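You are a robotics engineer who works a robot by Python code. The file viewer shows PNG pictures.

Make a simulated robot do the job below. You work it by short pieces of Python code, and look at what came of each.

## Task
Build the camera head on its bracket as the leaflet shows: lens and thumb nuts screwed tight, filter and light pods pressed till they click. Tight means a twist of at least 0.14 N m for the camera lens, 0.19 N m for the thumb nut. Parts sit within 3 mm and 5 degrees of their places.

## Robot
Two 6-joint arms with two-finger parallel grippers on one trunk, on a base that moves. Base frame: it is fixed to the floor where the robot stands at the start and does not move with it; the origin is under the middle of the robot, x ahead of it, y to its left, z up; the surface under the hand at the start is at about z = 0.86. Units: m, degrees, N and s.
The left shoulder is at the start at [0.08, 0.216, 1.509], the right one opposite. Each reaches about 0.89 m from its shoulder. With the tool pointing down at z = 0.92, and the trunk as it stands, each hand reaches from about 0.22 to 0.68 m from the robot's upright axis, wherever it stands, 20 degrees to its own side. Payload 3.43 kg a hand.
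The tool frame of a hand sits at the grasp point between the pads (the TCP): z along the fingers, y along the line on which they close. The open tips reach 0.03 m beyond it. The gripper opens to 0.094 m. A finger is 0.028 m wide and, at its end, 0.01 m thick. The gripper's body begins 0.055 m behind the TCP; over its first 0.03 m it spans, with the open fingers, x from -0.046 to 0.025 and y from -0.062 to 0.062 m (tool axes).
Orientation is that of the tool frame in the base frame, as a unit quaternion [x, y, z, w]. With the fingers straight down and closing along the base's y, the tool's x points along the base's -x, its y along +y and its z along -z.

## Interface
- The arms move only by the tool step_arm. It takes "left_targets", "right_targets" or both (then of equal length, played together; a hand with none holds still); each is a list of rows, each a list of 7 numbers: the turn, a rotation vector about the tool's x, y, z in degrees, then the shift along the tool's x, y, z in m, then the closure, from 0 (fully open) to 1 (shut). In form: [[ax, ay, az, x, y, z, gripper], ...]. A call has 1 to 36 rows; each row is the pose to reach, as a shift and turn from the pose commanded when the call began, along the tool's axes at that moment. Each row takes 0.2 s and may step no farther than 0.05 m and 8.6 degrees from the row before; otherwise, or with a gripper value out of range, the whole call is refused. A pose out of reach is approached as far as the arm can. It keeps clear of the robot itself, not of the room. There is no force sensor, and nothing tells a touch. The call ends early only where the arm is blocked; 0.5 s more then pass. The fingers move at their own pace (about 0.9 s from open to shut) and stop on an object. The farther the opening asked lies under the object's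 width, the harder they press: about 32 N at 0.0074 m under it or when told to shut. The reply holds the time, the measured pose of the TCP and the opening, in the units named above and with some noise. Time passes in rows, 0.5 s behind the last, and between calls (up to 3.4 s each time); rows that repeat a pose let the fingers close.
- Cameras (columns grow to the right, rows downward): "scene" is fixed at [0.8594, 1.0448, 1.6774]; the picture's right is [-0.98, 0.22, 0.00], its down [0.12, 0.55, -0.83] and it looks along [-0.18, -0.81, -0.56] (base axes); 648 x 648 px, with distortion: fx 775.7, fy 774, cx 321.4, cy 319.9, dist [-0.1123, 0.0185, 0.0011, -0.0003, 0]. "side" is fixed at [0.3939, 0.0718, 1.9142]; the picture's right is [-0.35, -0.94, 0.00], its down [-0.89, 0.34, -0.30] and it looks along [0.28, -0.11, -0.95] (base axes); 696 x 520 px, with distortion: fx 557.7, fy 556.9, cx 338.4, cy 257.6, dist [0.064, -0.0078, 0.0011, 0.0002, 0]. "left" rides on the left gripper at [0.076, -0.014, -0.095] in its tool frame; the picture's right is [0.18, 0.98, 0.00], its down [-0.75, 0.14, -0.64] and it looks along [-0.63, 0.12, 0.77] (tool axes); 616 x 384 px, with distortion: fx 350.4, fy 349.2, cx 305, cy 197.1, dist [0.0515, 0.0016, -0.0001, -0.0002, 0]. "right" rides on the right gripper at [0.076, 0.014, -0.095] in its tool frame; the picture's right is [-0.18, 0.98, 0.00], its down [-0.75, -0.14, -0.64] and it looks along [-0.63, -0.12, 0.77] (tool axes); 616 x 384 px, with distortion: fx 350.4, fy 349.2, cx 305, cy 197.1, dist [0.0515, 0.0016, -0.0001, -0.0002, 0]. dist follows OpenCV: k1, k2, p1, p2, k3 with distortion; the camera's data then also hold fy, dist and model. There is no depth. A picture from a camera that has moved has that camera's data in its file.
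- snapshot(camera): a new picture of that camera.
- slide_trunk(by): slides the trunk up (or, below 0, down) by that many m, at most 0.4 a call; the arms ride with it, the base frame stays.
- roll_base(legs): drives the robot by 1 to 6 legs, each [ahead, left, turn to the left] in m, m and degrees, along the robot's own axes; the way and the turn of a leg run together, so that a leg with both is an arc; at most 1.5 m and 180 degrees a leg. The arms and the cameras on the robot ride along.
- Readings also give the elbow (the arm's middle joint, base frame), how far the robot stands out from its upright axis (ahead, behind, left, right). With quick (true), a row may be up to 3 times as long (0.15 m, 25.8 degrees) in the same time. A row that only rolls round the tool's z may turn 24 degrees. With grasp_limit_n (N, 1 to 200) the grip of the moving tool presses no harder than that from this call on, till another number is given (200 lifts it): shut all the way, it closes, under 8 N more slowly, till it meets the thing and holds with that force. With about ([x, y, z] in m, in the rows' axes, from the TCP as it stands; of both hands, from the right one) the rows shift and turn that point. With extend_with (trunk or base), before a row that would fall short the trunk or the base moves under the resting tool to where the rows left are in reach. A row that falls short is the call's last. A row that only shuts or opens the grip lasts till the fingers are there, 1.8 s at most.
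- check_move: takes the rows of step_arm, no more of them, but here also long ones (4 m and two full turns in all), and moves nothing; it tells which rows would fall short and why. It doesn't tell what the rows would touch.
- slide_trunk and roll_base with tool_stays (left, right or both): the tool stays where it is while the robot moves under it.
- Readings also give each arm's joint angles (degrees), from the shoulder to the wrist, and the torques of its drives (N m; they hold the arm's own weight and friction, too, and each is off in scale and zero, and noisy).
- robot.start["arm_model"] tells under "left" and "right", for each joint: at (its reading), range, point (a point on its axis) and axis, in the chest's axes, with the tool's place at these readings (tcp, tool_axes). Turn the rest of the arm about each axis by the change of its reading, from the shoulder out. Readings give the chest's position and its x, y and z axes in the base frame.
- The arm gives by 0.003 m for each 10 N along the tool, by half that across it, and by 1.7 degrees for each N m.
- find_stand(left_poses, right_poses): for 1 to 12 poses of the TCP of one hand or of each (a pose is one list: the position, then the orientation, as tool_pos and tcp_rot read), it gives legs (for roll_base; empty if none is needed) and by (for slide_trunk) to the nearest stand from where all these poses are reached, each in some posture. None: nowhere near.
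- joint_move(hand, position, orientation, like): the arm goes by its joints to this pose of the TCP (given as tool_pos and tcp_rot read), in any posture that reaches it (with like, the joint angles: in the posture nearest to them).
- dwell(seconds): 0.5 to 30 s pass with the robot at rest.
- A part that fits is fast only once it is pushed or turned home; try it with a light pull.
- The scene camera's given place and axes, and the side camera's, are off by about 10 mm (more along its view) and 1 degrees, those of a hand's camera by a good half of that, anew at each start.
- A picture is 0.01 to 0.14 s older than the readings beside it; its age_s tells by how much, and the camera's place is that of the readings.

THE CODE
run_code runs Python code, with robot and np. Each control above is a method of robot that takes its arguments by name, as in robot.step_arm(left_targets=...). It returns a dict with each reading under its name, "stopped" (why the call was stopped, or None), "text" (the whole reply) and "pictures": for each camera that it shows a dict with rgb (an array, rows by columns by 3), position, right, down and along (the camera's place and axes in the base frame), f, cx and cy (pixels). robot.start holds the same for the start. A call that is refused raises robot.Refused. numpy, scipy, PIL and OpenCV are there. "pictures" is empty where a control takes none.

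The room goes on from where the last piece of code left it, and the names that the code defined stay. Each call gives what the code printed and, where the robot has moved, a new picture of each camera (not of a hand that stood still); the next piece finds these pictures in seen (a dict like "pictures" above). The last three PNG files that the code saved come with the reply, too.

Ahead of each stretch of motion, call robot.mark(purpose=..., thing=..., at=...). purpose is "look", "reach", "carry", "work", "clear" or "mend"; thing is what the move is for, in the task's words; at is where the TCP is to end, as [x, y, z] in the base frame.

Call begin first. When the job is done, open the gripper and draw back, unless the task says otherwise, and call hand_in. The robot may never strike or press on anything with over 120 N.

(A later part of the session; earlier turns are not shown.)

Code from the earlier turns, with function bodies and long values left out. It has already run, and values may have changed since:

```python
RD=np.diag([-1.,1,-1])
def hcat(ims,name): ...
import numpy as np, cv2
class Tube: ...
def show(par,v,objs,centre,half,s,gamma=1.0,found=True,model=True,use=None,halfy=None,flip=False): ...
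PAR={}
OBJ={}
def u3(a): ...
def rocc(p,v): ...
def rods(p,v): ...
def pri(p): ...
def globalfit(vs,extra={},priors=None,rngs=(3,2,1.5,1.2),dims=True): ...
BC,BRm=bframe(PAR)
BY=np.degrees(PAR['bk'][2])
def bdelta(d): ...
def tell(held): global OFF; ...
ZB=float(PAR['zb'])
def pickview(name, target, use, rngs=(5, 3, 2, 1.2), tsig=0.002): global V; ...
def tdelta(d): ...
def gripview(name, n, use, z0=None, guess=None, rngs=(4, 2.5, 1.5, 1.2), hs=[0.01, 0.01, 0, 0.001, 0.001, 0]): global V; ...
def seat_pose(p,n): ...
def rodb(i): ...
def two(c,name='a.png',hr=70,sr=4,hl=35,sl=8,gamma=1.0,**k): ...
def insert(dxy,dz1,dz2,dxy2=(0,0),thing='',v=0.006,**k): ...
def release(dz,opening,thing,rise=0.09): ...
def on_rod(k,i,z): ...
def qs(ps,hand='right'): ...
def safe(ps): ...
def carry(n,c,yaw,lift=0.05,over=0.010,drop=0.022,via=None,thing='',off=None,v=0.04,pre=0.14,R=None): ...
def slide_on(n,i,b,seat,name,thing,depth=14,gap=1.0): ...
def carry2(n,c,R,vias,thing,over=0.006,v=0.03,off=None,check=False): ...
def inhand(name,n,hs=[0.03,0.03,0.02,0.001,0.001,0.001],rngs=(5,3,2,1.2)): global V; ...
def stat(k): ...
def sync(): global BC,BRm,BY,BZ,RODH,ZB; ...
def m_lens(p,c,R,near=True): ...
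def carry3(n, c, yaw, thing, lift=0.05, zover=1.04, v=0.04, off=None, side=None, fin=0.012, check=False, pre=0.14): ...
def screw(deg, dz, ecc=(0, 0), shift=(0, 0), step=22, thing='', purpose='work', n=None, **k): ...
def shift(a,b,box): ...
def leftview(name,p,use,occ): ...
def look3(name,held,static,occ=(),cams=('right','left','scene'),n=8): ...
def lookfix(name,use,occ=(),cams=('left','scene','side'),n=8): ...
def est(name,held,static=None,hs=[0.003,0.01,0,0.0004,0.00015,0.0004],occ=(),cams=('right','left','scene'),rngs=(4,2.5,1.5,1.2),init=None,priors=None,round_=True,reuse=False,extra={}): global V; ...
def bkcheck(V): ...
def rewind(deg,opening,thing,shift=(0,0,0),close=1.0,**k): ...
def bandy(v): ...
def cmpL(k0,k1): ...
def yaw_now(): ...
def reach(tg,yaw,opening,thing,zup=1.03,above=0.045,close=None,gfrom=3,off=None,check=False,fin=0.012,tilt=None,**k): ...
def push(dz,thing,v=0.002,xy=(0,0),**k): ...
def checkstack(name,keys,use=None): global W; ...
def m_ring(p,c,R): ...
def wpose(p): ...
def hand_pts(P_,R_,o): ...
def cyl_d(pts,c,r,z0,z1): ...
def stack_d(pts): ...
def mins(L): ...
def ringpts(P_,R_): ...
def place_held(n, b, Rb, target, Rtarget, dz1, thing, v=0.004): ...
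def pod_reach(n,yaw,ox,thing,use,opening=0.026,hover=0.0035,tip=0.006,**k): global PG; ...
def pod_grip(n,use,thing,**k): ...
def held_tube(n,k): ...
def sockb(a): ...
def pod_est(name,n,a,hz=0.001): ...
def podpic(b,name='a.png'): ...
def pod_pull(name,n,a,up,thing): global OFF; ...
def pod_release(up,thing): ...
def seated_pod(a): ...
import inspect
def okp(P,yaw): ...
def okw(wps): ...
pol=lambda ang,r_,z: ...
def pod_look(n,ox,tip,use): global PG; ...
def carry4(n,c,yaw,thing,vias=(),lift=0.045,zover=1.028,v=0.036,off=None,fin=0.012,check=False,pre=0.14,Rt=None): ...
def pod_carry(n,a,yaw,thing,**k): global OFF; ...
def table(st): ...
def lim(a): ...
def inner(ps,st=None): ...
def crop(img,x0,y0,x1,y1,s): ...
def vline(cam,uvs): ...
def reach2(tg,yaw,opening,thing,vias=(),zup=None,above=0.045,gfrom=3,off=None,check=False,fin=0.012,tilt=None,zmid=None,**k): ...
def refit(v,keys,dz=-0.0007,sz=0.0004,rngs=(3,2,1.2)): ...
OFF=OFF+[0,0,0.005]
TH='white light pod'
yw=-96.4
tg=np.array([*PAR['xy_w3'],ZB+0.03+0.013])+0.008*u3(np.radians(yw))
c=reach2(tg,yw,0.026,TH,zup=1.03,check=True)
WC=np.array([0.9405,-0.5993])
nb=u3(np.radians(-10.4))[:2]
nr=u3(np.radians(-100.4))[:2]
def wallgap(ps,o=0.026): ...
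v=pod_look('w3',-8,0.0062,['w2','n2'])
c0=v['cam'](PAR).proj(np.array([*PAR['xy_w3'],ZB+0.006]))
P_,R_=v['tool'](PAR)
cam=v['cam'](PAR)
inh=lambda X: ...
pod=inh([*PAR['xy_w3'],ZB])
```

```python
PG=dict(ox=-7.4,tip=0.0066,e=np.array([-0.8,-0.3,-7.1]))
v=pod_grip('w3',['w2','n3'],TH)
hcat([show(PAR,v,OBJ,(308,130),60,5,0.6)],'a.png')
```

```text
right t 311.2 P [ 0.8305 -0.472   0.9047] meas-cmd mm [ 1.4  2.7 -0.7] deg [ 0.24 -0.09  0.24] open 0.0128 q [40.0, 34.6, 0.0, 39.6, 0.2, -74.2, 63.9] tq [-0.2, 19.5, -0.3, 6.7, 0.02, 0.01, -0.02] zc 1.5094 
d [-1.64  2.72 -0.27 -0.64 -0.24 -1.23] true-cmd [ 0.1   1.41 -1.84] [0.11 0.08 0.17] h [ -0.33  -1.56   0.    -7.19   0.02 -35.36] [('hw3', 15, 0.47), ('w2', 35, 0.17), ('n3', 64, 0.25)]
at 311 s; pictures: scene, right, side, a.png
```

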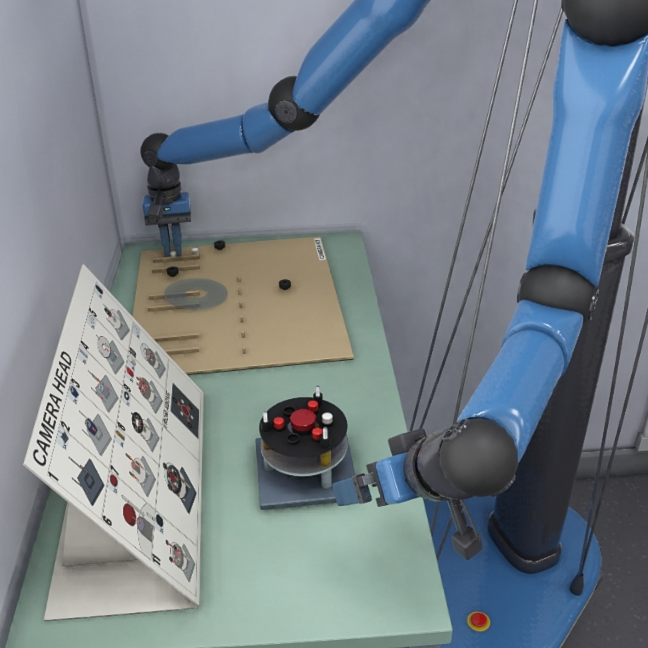

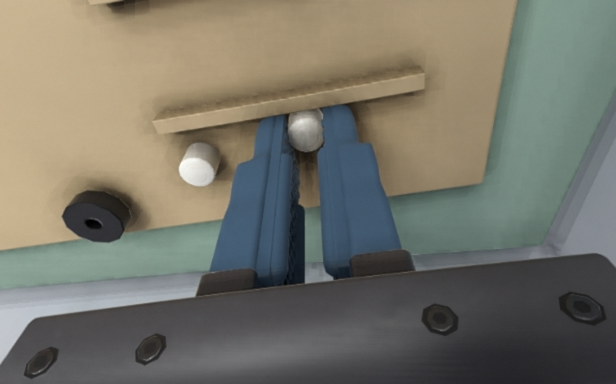

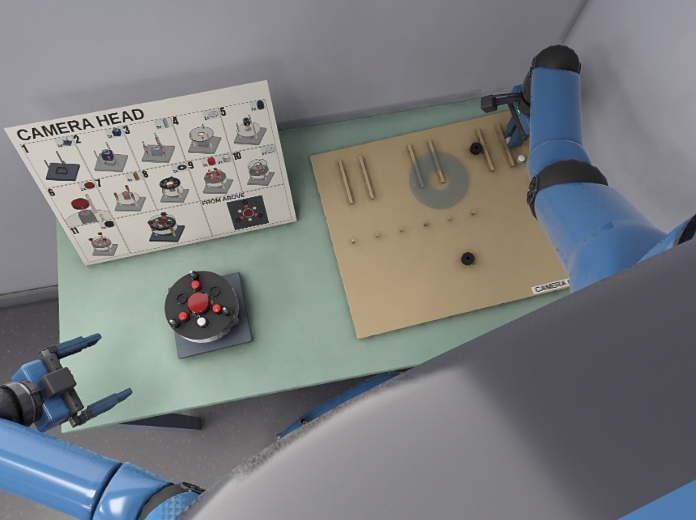

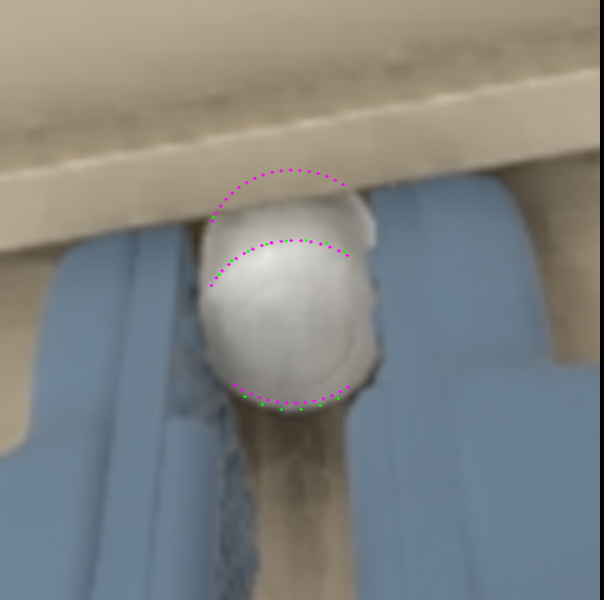

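```python
PAR['h_w3']=np.array([0,0,0,-0.0067,0,-0.0364]); KOFF=np.array([-0.0004,0.002,-0.0003])
print(carry4('w3',BC+bdelta(sockb(300)+[0,0,9.5]),BY-60,TH,check=True))
b,R=pod_carry('w3',300,BY-60,TH); podpic(b)
```

```text
(25, np.float64(0.2233740193210146), 'every row is in reach')
right t 316.6 P [0.7107 0.1894 0.9959] meas-cmd mm [-1.5  1.9 -1.4] deg [ 0.06 -0.32 -0.03] open 0.0128 q [-41.2, 24.1, 0.0, 74.2, -0.2, -98.0, 116.4] tq [-1.1, 16.19, 0.15, 7.78, 0.02, 0.09, -0.07] zc 1.5078 
d [ 0.18 -0.89 -5.74 -0.2   0.06  0.69] h [ -0.3   -5.13   0.    -6.96  -0.06 -35.81] true-cmd [-1.89  1.56 -0.57] [ 0.02 -0.36 -0.42]
in bracket frame [ 15.33 -30.31  87.51] [  0.32  -0.41 -60.43]
to socket [-1.8206 -0.2819  9.8466]
at 317 s; pictures: scene, right, side, a.png
```

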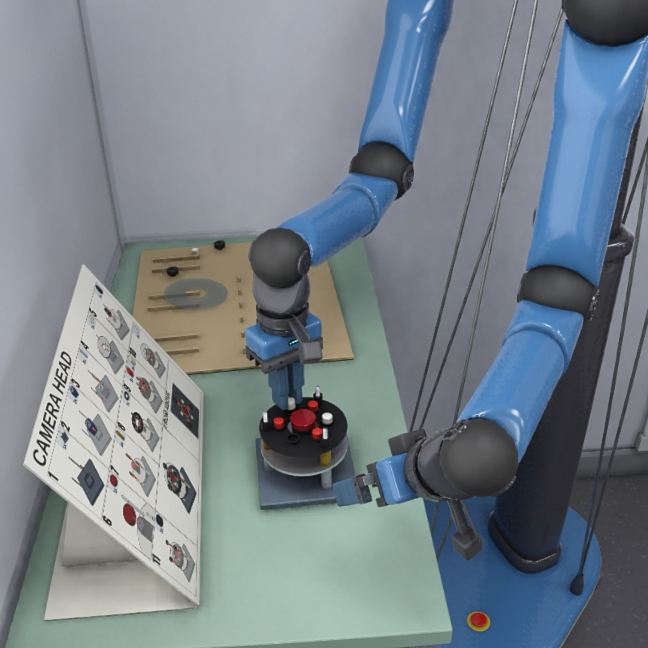

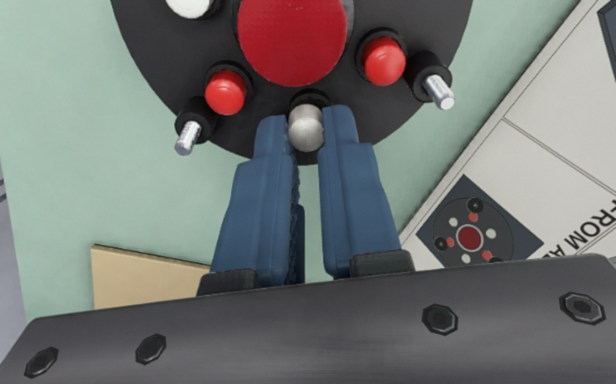

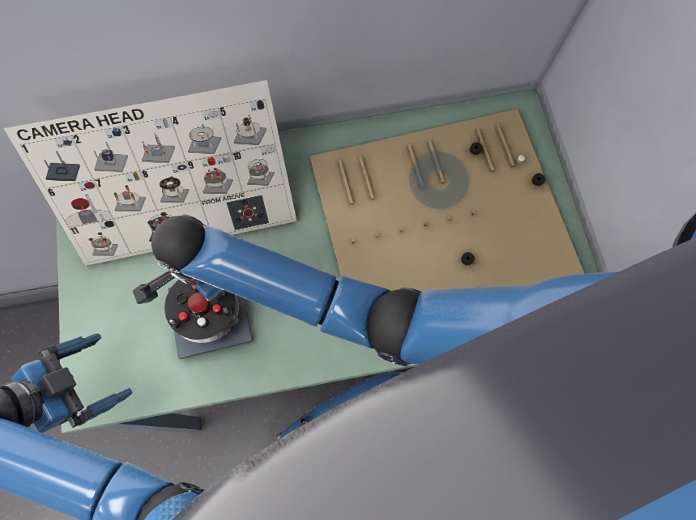

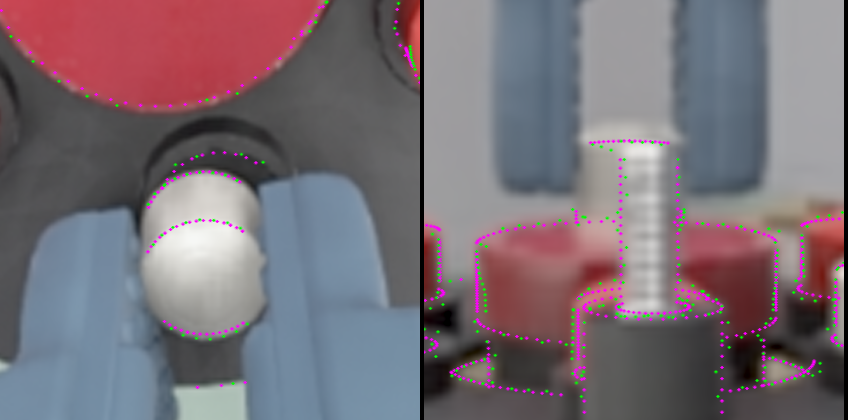

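```python
e=b-sockb(300); print(e)
r=insert((-e[0],-e[1]),-1.5,-(e[2]+0.3),thing=TH,v=0.002)
b,R=pod_est('Iw3','w3',300); podpic(b)
```

```text
[-1.8206 -0.2819  9.8466]
right t 318.3 P [0.7138 0.1888 0.9871] meas-cmd mm [-0.2  1.3 -0. ] deg [ 0.22 -0.29 -0.03] open 0.0128 q [-40.9, 24.4, 0.0, 71.9, -0.1, -96.1, 116.2] tq [0.25, 16.17, -0.33, 7.46, -0.05, 0.21, -0.05] zc 1.5076 
d [-0.43 -1.97 -6.45 -1.06  0.24 -0.07] h [  0.27 -12.4    0.    -6.93   0.04 -35.52] true-cmd [-1.21  1.34  0.13] [ 0.13 -0.39 -0.49]
in bracket frame [ 17.97 -30.06  78.37] [  0.42  -0.74 -60.5 ]
to socket [ 0.4038 -0.1725  0.6859]
at 318 s; pictures: scene, right, side, a.png
```

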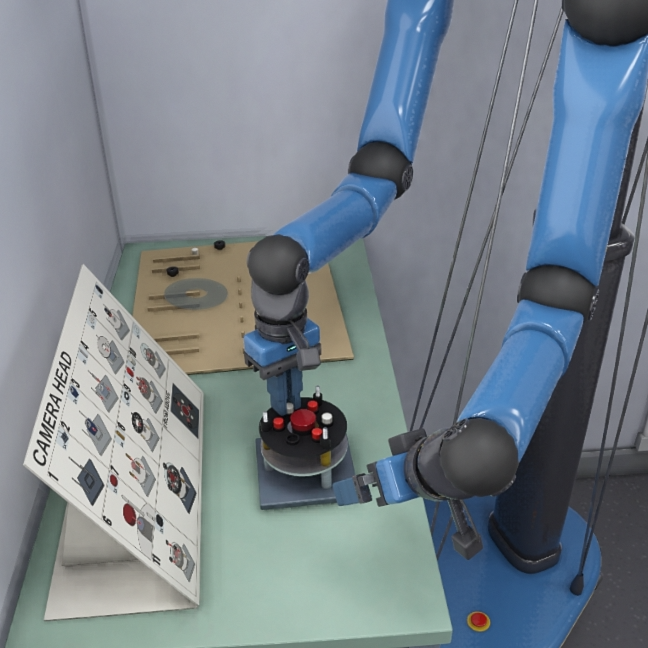

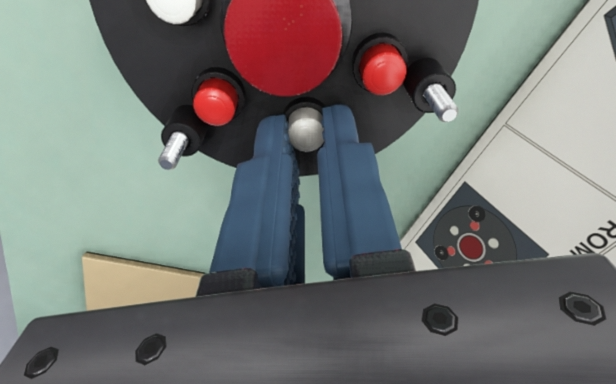

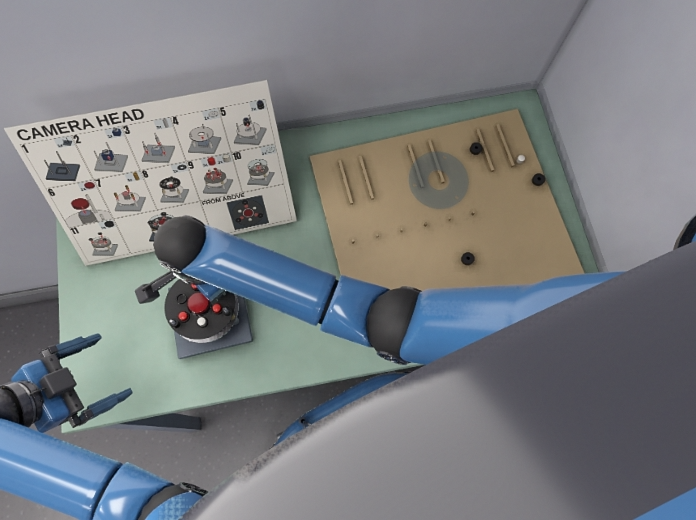

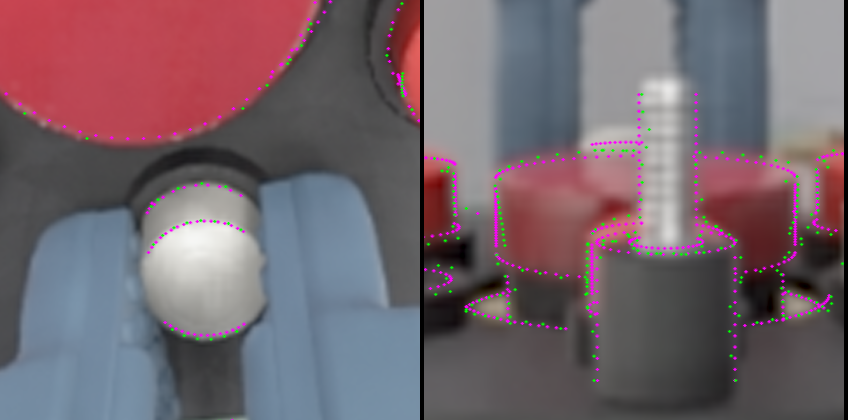

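```python
push(6.5,TH,v=0.003); OFF=OFF+[0,0,0.006]
b,R=pod_est('Iw3b','w3',300); podpic(b,'b.png')
print(pod_pull('Lw3','w3',300,10.0,TH))
```

```text
right t 319.2 P [0.7141 0.1894 0.9867] meas-cmd mm [0.1 1.9 6.1] deg [ 0.32 -0.35 -0.03] open 0.0128 q [-40.8, 24.5, 0.0, 71.6, 0.0, -95.6, 116.1] tq [-1.09, 10.81, -0.15, 2.74, -0.09, 0.35, -0.02] zc 1.5091 
d [-2.33 -2.5  -5.84 -0.31  0.48  0.35] h [ -0.09 -22.05   0.    -7.44   0.08 -34.12] true-cmd [-1.29  1.36  6.4 ] [ 0.12 -0.5  -0.47]
in bracket frame [ 17.73 -29.58  79.53] [  0.51  -1.34 -60.48]
to socket [0.0006 0.2547 1.8237]
right t 320.3 P [0.7128 0.1886 0.9894] meas-cmd mm [-1.2  1.1 -1.2] deg [ 0.03 -0.16 -0.19] open 0.0128 q [-40.8, 24.3, 0.0, 72.4, -0.1, -96.5, 116.1] tq [1.08, 17.65, -0.48, 7.31, -0.71, 0.01, 0.01] zc 1.5084 
d [-0.3  -2.22 -5.94  0.21 -0.29 -0.62] h [ -0.17 -29.62   0.    -7.48   0.12 -33.94] true-cmd [-1.37  1.29 -1.87] [-0.   -0.3  -0.52]
in bracket frame [ 17.58 -29.7   81.43] [  0.27  -1.82 -60.53]
pod rose 3.73 socket rose 1.68 pod over socket floor 2.04 ring tilt [ 0.6  -0.43]
(np.float64(2.043986858269747), np.float64(1.6833855234141595))
at 320 s; pictures: scene, side, b.png, a.png
```

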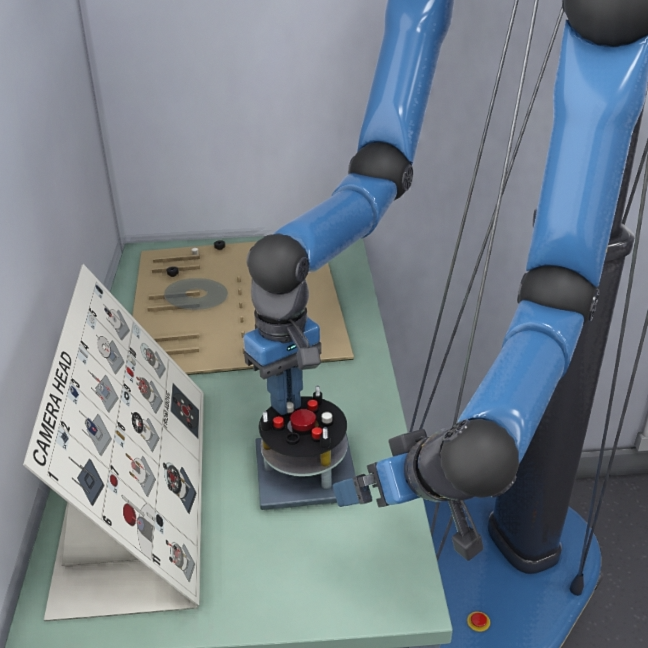

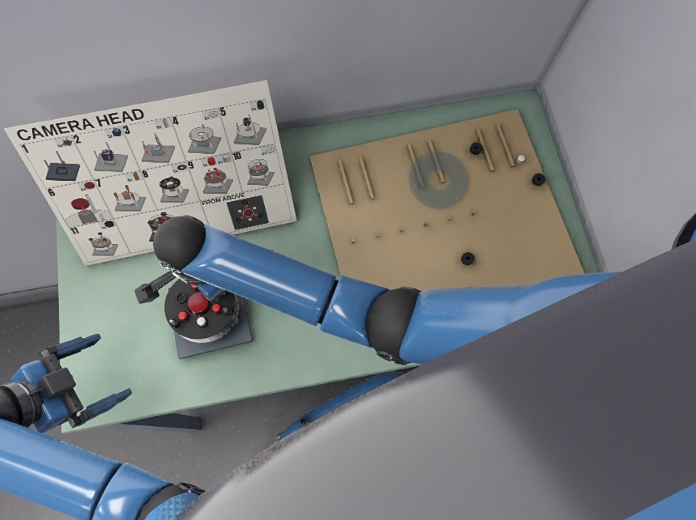

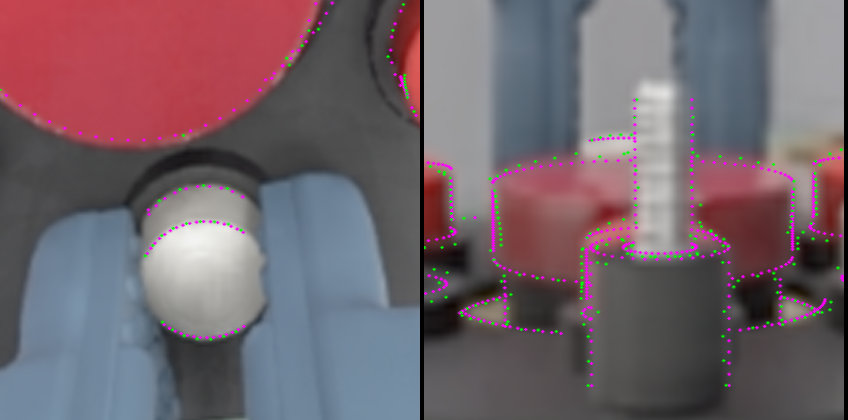

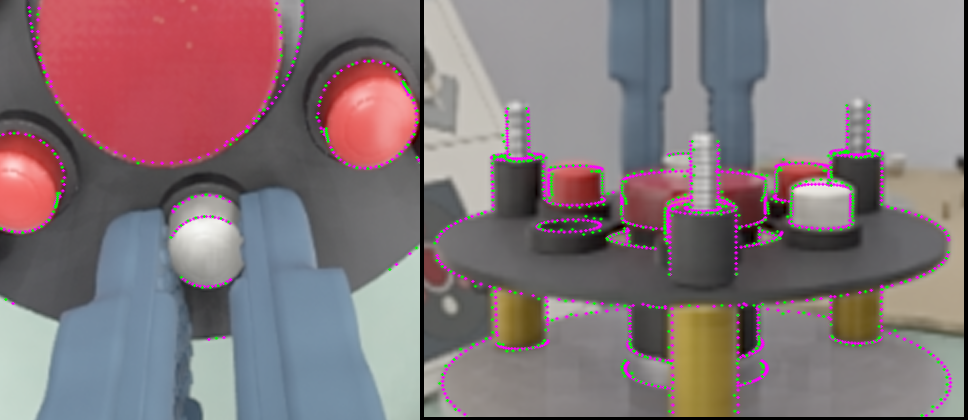

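```python
push(3.2,TH,v=0.003,quiet=True); pod_release(0,TH); seated_pod(300)
BOFF=np.array([0.001,0.0014,-0.0011])
yw=-96.4; tg=np.array([*PAR['xy_w2'],ZB+0.03+0.0105])+0.0035*u3(np.radians(yw))
c=reach2(tg,yw,0.026,TH,zup=1.03,check=True); print(c[:3],wallgap(c[3]))
reach2(tg,yw,0.026,TH,zup=1.03)
v=pod_look('w2',-3.5,0.0066,['n3'])
refit(v,['xy_w2','xy_n3'],dz=-0.0007,sz=0.0001); P_,R_=v['tool'](PAR); pod=(np.array([*PAR['xy_w2'],ZB])-P_)@(R_@RD)*1000; print(pod)
hcat([show(PAR,v,OBJ,np.array([*PAR['xy_w2'],ZB+0.006]),70,5,0.6)],'a.png')
```

```text
(23, np.float64(0.17999994843289066), 'every row is in reach') (np.float64(0.11109974946654907), np.float64(0.04340018180755592))
right t 327.0 P [ 0.7827 -0.4748  0.909 ] meas-cmd mm [ 1.5 -0.1 -0.8] deg [0.01 0.16 0.24] open 0.0255 q [43.0, 24.4, 0.0, 57.8, 0.0, -82.2, 61.0] tq [-0.87, 16.25, 0.28, 7.24, 0.09, -0.11, 0.0] zc 1.5084 
d [-0.78  1.7   0.44 -1.13 -1.13 -1.3 ] true-cmd [-0.2  -0.84 -2.35] [-0.04  0.27  0.15] target [ 0.7822 -0.4696] in hand [ -6.03   0.74 -39.24]
[('w2', 40, np.float64(0.17)), ('n3', 28, np.float64(0.27))]
to go [-2.5317  0.7429 -2.6376]
[-0.77  0.79  0.06 -0.28 -0.25 -0.75] [('w2', 40, 0.24), ('n3', 28, 0.26)]
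[ -5.7463   0.6838 -39.7886]
at 327 s; pictures: scene, right, side, a.png
```

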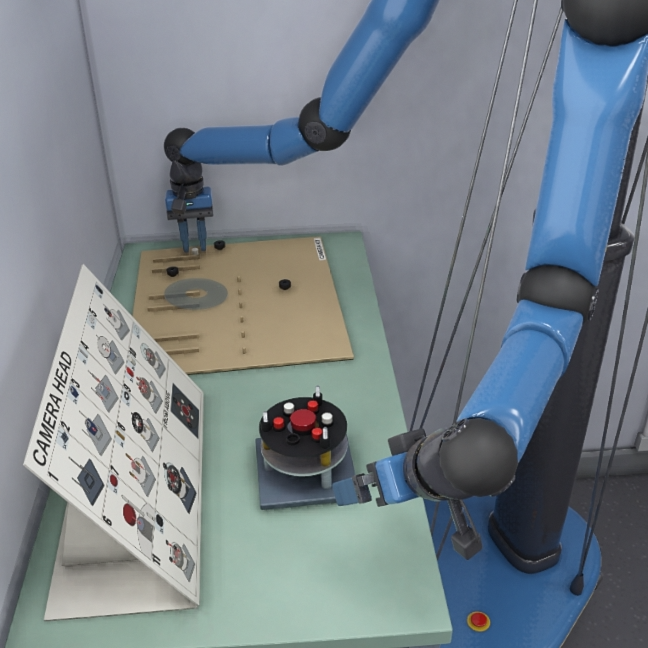

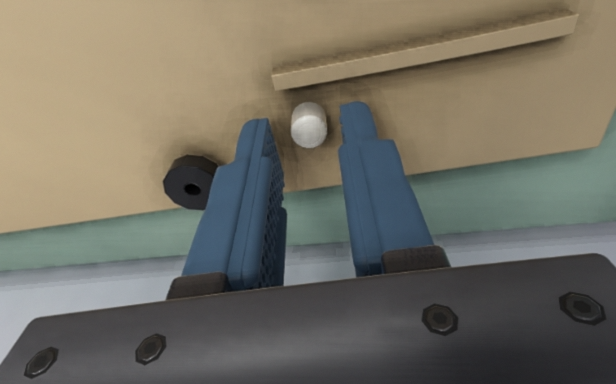

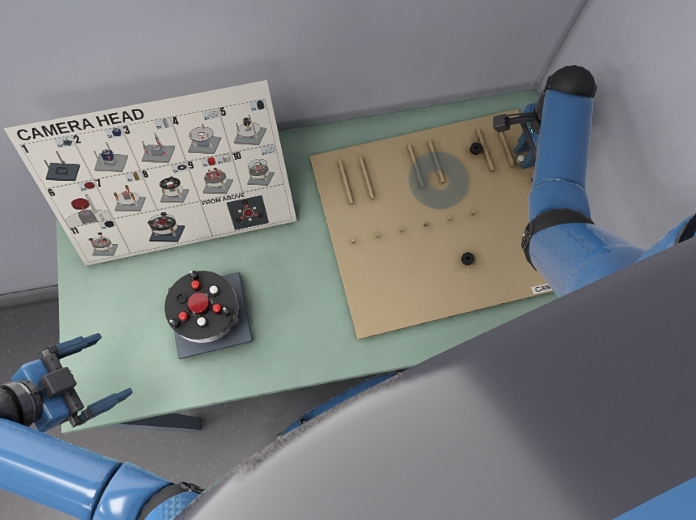

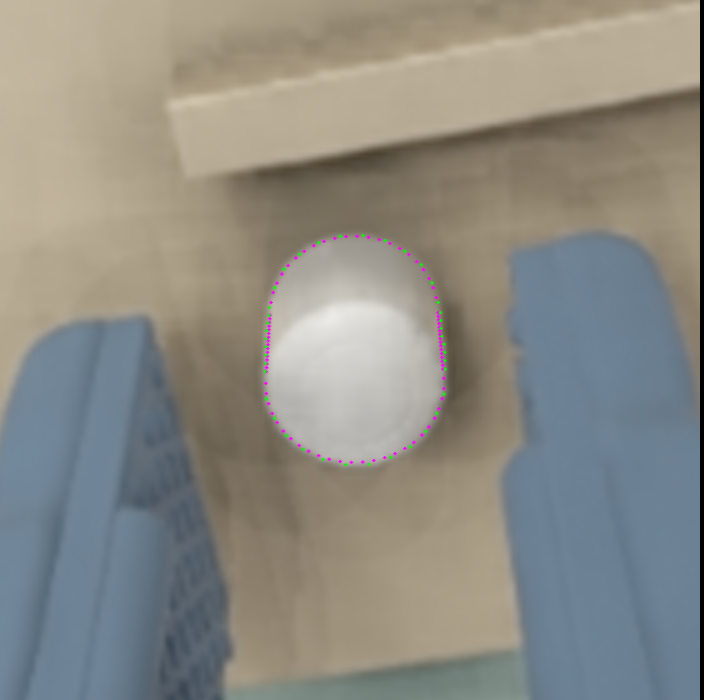

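```python
PG=dict(ox=-4.5,tip=0.0065,e=np.array([-1.2,0.7,-2.7]))
v=pod_grip('w2',['n3'],TH)
hcat([show(PAR,v,OBJ,(308,130),60,5,0.6)],'a.png')
```

```text
right t 328.3 P [ 0.7833 -0.4733  0.9068] meas-cmd mm [ 1.2  0.3 -0.3] deg [0.01 0.16 0.24] open 0.0124 q [42.9, 24.7, 0.0, 56.9, 0.0, -81.6, 61.2] tq [-0.48, 17.04, -0.35, 6.72, 0.08, 0.0, -0.06] zc 1.5084 
d [-0.4   1.42  0.06 -0.2  -0.16 -1.15] true-cmd [ 0.57 -0.09 -2.03] [-0.02  0.2   0.15] h [ -0.31   0.21   0.    -4.39  -0.16 -36.84] [('hw2', 23, 0.3), ('n3', 49, 0.21)]
at 328 s; pictures: scene, right, side, a.png
```

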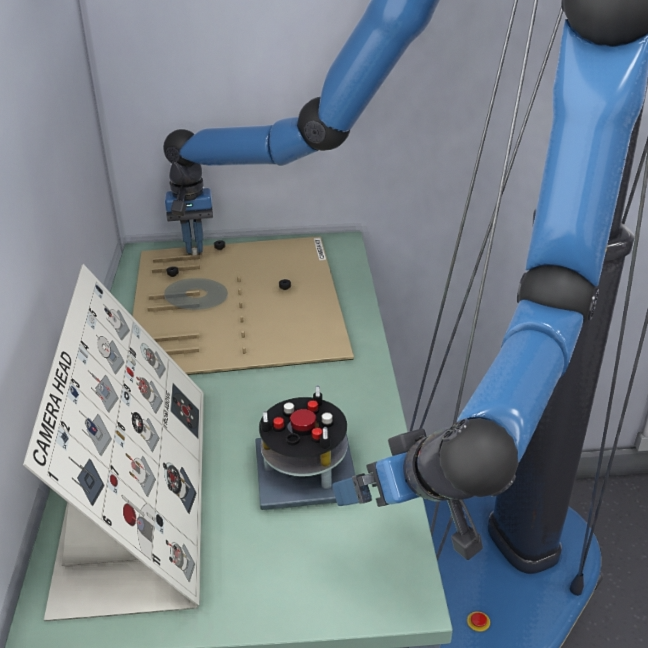

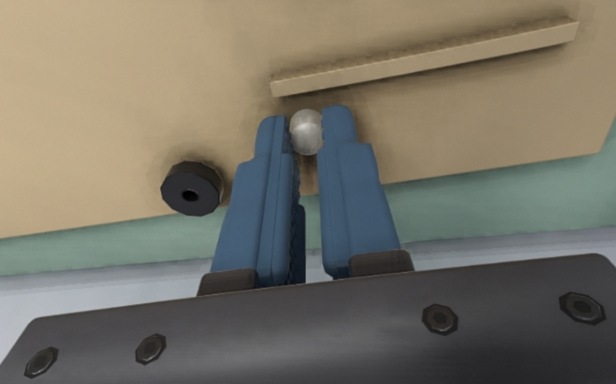

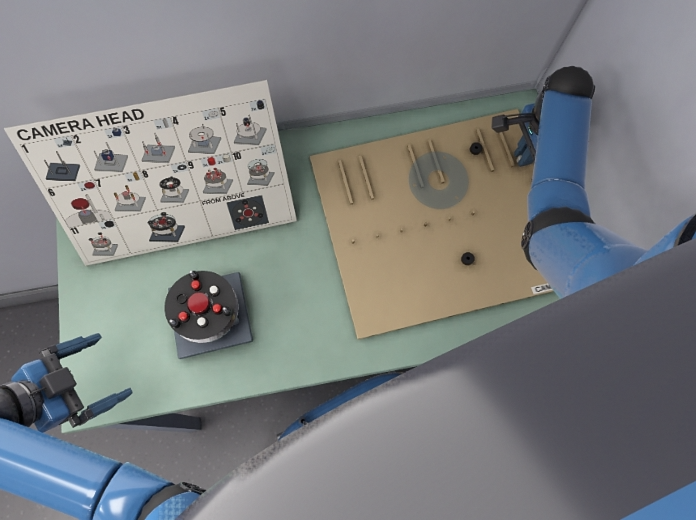

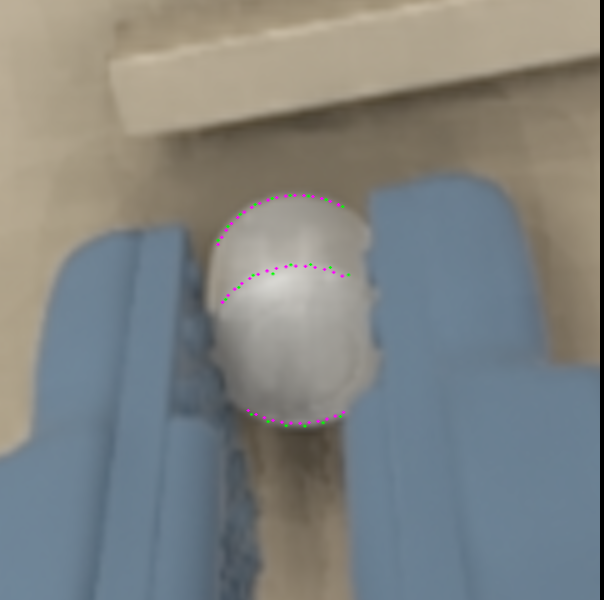

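```python
KOFF=np.array([-0.001,0.0018,-0.0003])
print(carry4('w2',BC+bdelta(sockb(60)+[0,0,9.5]),BY+60,TH,check=True))
b,R=pod_carry('w2',60,BY+60,TH); podpic(b)
```

```text
(26, np.float64(0.1844762982605804), 'every row is in reach')
right t 334.0 P [0.7212 0.2575 0.9967] meas-cmd mm [-0.1  1.7 -0.9] deg [ 0.26 -0.    0.1 ] open 0.0124 q [-44.7, 36.0, 0.0, 54.3, 0.2, -90.1, -0.2] tq [-0.86, 20.95, 0.38, 6.84, 0.06, 0.14, 0.0] zc 1.5084 
d [-1.19 -2.39 -5.26  0.44  0.18  0.85] h [ -0.04   8.3    0.    -4.31  -0.03 -36.87] true-cmd [ 0.02  1.13 -1.01] [ 0.14 -0.1  -0.24]
in bracket frame [18.76 28.73 86.33] [ 0.    0.3  59.76]
to socket [ 1.5373 -0.3116  8.7005]
at 334 s; pictures: scene, right, side, a.png
```

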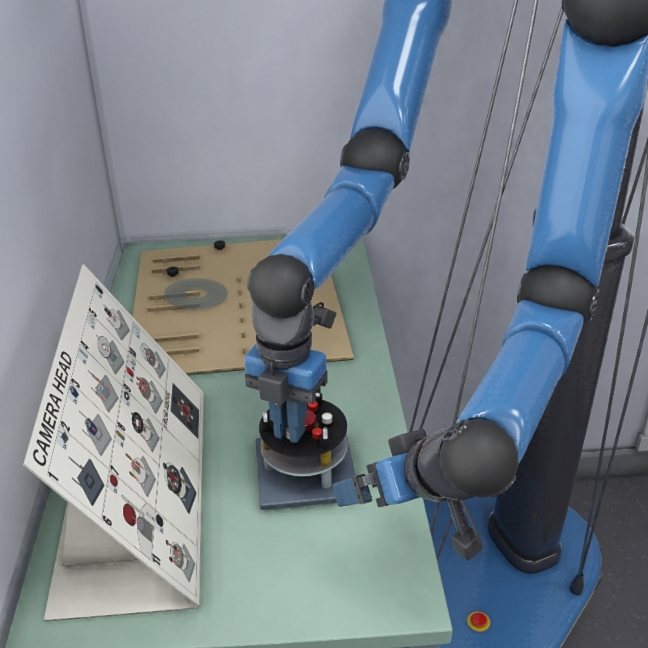

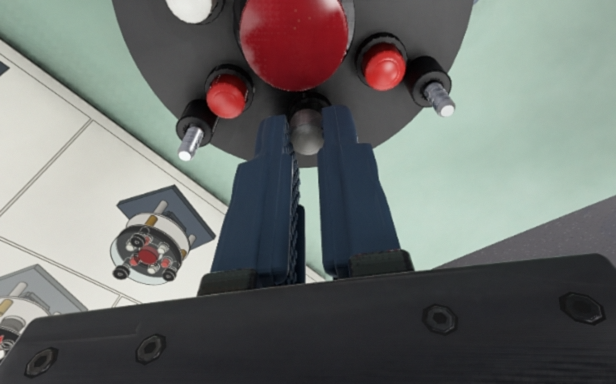

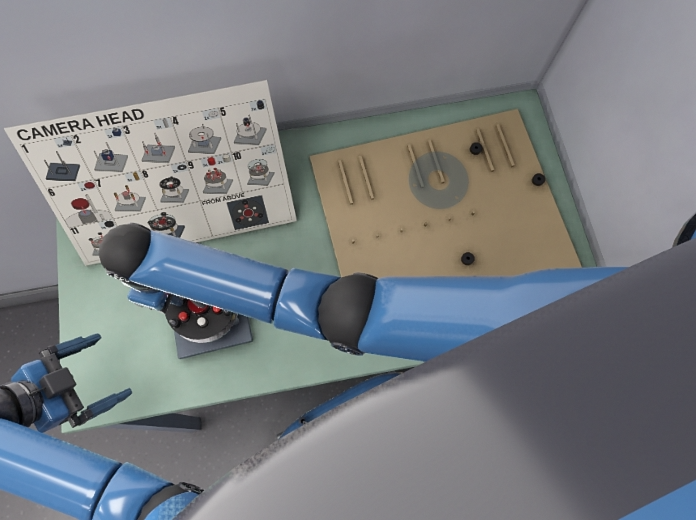

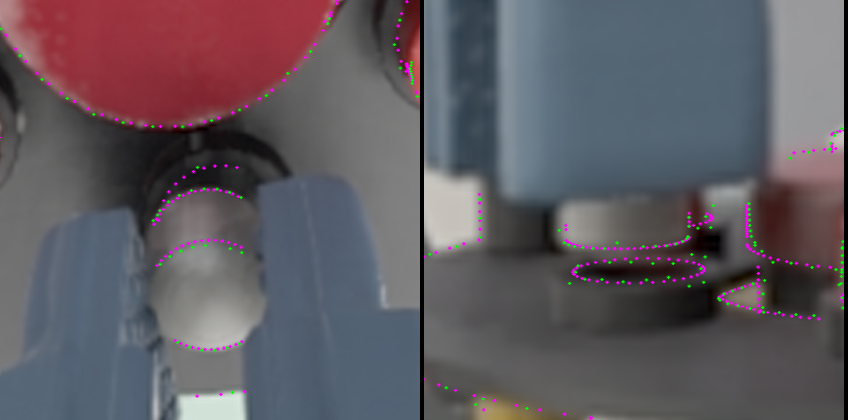

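```python
e=b-sockb(60); print(e)
r=insert((-e[0],-e[1]),-1.0,-(e[2]+0.5),thing=TH,v=0.002)
b,R=pod_est('Iw2','w2',60); podpic(b)
```

```text
[ 1.5373 -0.3116  8.7005]
right t 335.4 P [0.7204 0.2568 0.9885] meas-cmd mm [0.5 0.5 0.1] deg [ 0.41 -0.05  0.1 ] open 0.0124 q [-45.0, 36.2, 0.0, 52.5, 0.2, -88.6, 0.0] tq [-0.53, 17.8, -0.31, 6.55, 0.03, -0.02, -0.04] zc 1.5085 
d [-1.44 -0.87 -7.18 -0.37  1.18  0.12] h [ -0.09   4.98   0.    -4.38   0.04 -36.63] true-cmd [-0.47  1.72  0.85] [ 0.21 -0.03 -0.37]
in bracket frame [16.52 29.58 79.23] [ 0.1   0.1  59.63]
to socket [-0.2558 -0.0132  1.5335]
at 335 s; pictures: scene, right, side, a.png
```

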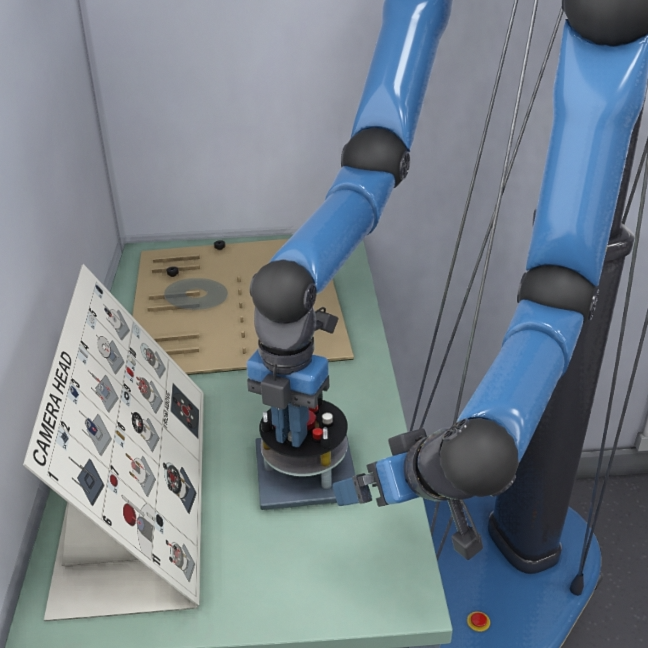

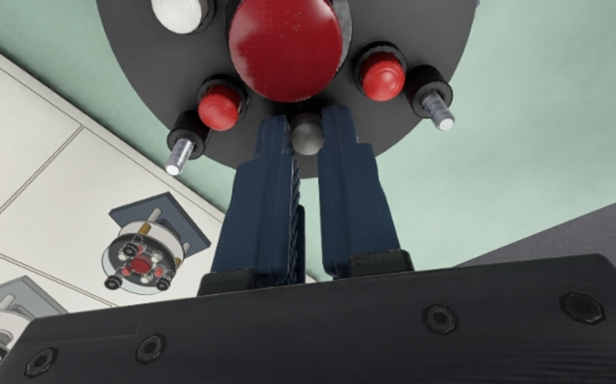

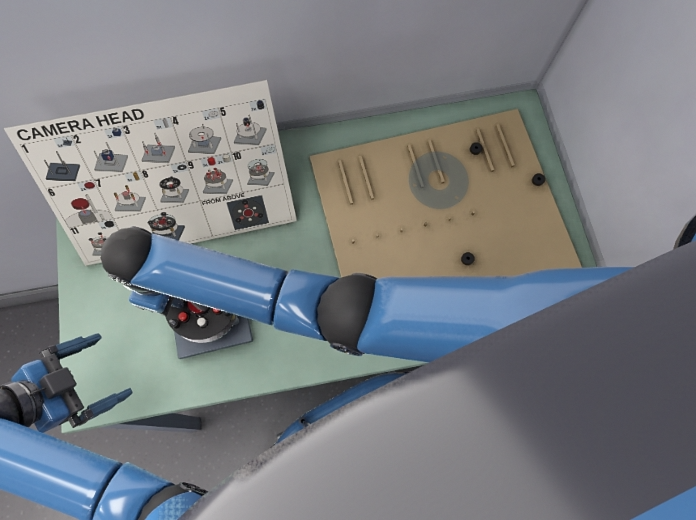

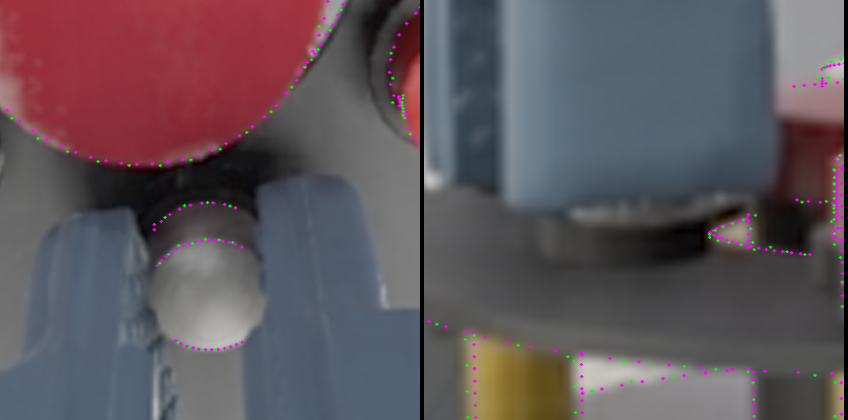

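```python
push(6.0,TH,v=0.003); OFF=OFF+[0,0,0.0058]
b,R=pod_est('Iw2b','w2',60); podpic(b,'b.png')
print(pod_pull('Lw2','w2',60,10.0,TH))
```

```text
right t 336.0 P [0.7204 0.2569 0.9884] meas-cmd mm [0.5 0.6 6. ] deg [ 0.36 -0.21  0.1 ] open 0.0124 q [-44.9, 36.4, 0.0, 52.1, 0.2, -88.2, 0.0] tq [-0.57, 13.11, -0.32, 2.87, -0.01, 0.3, 0.01] zc 1.5091 
d [ 0.85 -0.88 -7.6  -0.09  1.1   0.2 ] h [ -0.22   2.11   0.    -4.45   0.06 -36.48] true-cmd [-0.49  1.78  6.83] [ 0.43 -0.26 -0.34]
in bracket frame [16.56 29.74 79.34] [ 0.04 -0.37 59.66]
to socket [-0.2243 -0.0244  1.5678]
right t 337.1 P [0.7212 0.2564 0.9908] meas-cmd mm [ 1.3  0.1 -1.6] deg [0.46 0.1  0.1 ] open 0.0124 q [-44.9, 35.8, 0.0, 53.8, 0.2, -89.2, 0.0] tq [-0.34, 19.85, -0.12, 6.98, -0.03, -0.03, -0.03] zc 1.5084 
d [-0.32 -1.65 -5.3  -0.1   1.1  -0.05] h [ -0.15  -0.16   0.    -4.45   0.05 -36.43] true-cmd [-0.15  1.07 -0.91] [ 0.41 -0.05 -0.27]
in bracket frame [16.87 29.04 81.66] [ 0.2  -0.37 59.73]
pod rose 3.9 socket rose 2.17 pod over socket floor 1.73 ring tilt [-0.08 -0.14]
(np.float64(1.7295328223433017), np.float64(2.1655775214169353))
at 337 s; pictures: scene, side, b.png, a.png
```

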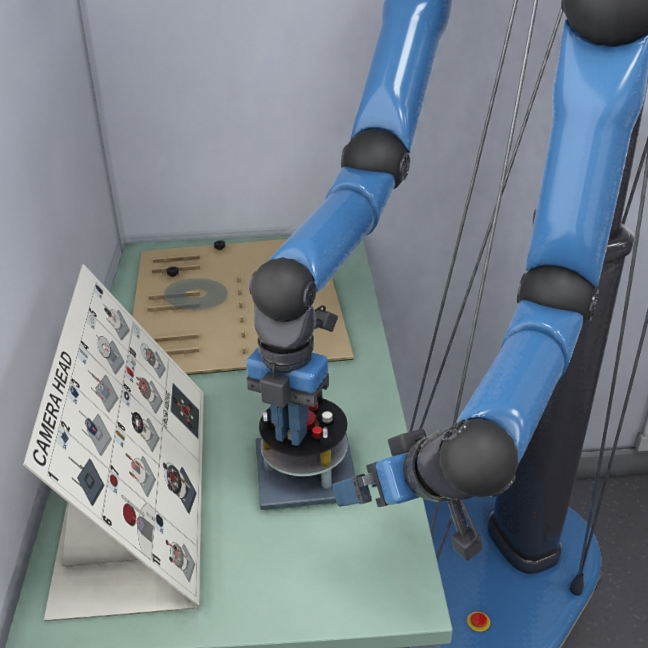

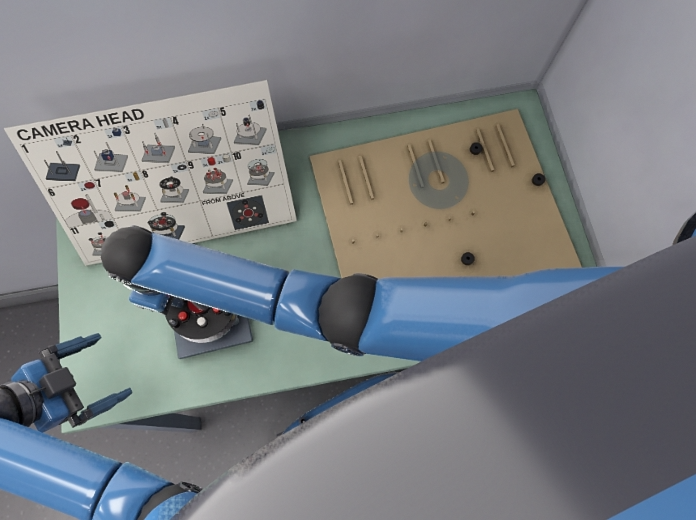

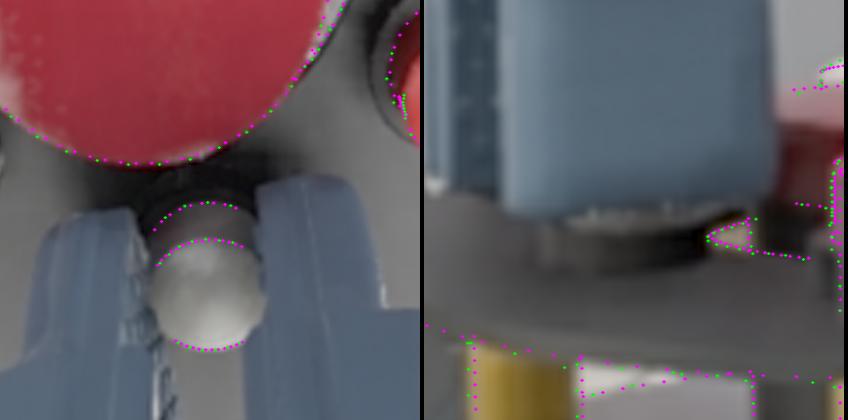

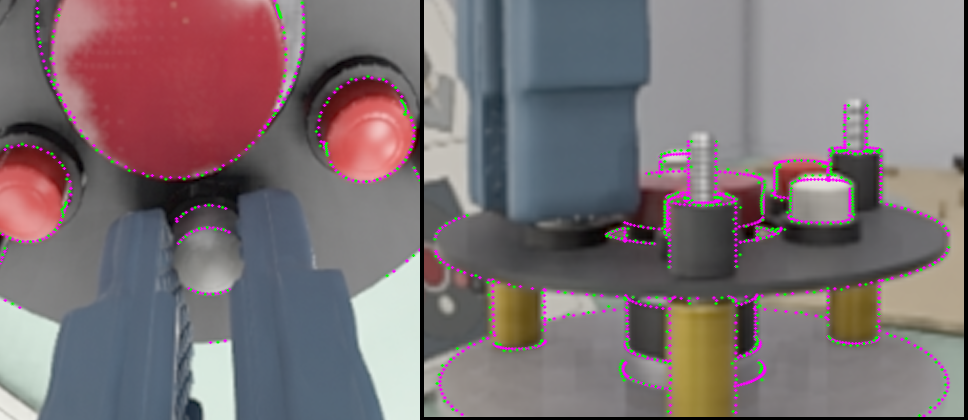

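```python
push(3.4,TH,v=0.003,quiet=True); pod_release(0,TH); seated_pod(60)
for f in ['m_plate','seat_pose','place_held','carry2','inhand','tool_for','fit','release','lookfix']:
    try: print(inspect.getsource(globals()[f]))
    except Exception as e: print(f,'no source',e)
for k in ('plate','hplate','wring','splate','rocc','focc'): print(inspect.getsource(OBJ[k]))
print(np.round(PAR['h_plate']*1000,1),np.round(PAR['h_ring']*1000,1),np.round(PAR['s_ring']*1000,1),np.round(PAR['s_plate']*1000,1))
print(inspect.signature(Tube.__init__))
```

```text
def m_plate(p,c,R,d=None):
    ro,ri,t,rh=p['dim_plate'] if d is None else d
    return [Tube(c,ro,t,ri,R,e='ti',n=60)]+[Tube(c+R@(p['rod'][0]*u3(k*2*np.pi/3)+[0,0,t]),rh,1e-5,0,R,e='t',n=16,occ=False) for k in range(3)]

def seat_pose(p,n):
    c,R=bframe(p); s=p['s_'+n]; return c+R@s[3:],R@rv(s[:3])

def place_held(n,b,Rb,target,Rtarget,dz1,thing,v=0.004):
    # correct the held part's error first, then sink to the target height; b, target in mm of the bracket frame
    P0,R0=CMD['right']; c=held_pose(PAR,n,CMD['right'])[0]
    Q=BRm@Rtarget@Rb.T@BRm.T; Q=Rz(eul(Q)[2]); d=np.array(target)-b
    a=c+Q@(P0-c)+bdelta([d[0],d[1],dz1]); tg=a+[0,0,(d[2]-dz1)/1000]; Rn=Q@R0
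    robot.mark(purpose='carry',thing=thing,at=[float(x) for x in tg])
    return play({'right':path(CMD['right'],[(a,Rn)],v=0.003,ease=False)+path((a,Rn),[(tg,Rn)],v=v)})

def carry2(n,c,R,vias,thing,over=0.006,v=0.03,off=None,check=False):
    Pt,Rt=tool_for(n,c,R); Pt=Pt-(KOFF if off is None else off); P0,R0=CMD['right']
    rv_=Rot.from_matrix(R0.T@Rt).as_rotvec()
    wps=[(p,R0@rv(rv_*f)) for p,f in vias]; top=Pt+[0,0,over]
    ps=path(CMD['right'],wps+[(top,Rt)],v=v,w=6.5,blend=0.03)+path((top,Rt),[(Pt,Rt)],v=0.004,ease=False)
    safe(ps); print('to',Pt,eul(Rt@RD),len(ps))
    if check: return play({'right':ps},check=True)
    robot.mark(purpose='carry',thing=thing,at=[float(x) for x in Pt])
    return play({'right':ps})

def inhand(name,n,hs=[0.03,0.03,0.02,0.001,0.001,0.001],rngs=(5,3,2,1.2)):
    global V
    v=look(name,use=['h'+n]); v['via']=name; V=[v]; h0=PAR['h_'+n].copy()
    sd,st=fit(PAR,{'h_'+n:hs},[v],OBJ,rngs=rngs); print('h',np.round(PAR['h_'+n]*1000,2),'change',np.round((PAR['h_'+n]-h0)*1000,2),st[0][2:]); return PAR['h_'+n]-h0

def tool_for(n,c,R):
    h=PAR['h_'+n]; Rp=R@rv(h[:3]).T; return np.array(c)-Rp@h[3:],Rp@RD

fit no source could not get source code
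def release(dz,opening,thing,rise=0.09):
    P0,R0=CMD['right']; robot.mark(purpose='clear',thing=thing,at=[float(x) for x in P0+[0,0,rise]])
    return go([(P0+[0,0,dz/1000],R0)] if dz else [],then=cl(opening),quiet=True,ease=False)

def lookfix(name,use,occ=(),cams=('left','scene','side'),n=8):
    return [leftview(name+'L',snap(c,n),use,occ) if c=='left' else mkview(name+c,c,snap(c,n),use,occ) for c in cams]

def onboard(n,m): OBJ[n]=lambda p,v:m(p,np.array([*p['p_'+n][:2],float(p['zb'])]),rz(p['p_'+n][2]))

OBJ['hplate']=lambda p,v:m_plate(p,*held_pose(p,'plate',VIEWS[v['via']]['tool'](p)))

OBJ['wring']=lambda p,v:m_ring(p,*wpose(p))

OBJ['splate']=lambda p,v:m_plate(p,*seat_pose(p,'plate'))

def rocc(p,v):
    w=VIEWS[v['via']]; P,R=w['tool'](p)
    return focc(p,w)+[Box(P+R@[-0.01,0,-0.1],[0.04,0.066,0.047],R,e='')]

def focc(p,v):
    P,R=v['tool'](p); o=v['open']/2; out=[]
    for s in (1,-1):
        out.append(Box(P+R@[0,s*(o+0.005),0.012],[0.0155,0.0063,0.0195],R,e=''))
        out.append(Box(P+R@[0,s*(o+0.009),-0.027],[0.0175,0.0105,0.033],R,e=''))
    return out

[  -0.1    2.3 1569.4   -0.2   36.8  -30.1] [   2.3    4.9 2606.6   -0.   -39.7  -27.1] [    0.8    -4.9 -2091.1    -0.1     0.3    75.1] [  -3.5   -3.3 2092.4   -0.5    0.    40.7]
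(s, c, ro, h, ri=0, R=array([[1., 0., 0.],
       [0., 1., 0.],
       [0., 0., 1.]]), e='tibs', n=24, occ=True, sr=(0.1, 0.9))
at 339 s; pictures: scene, right, side
```

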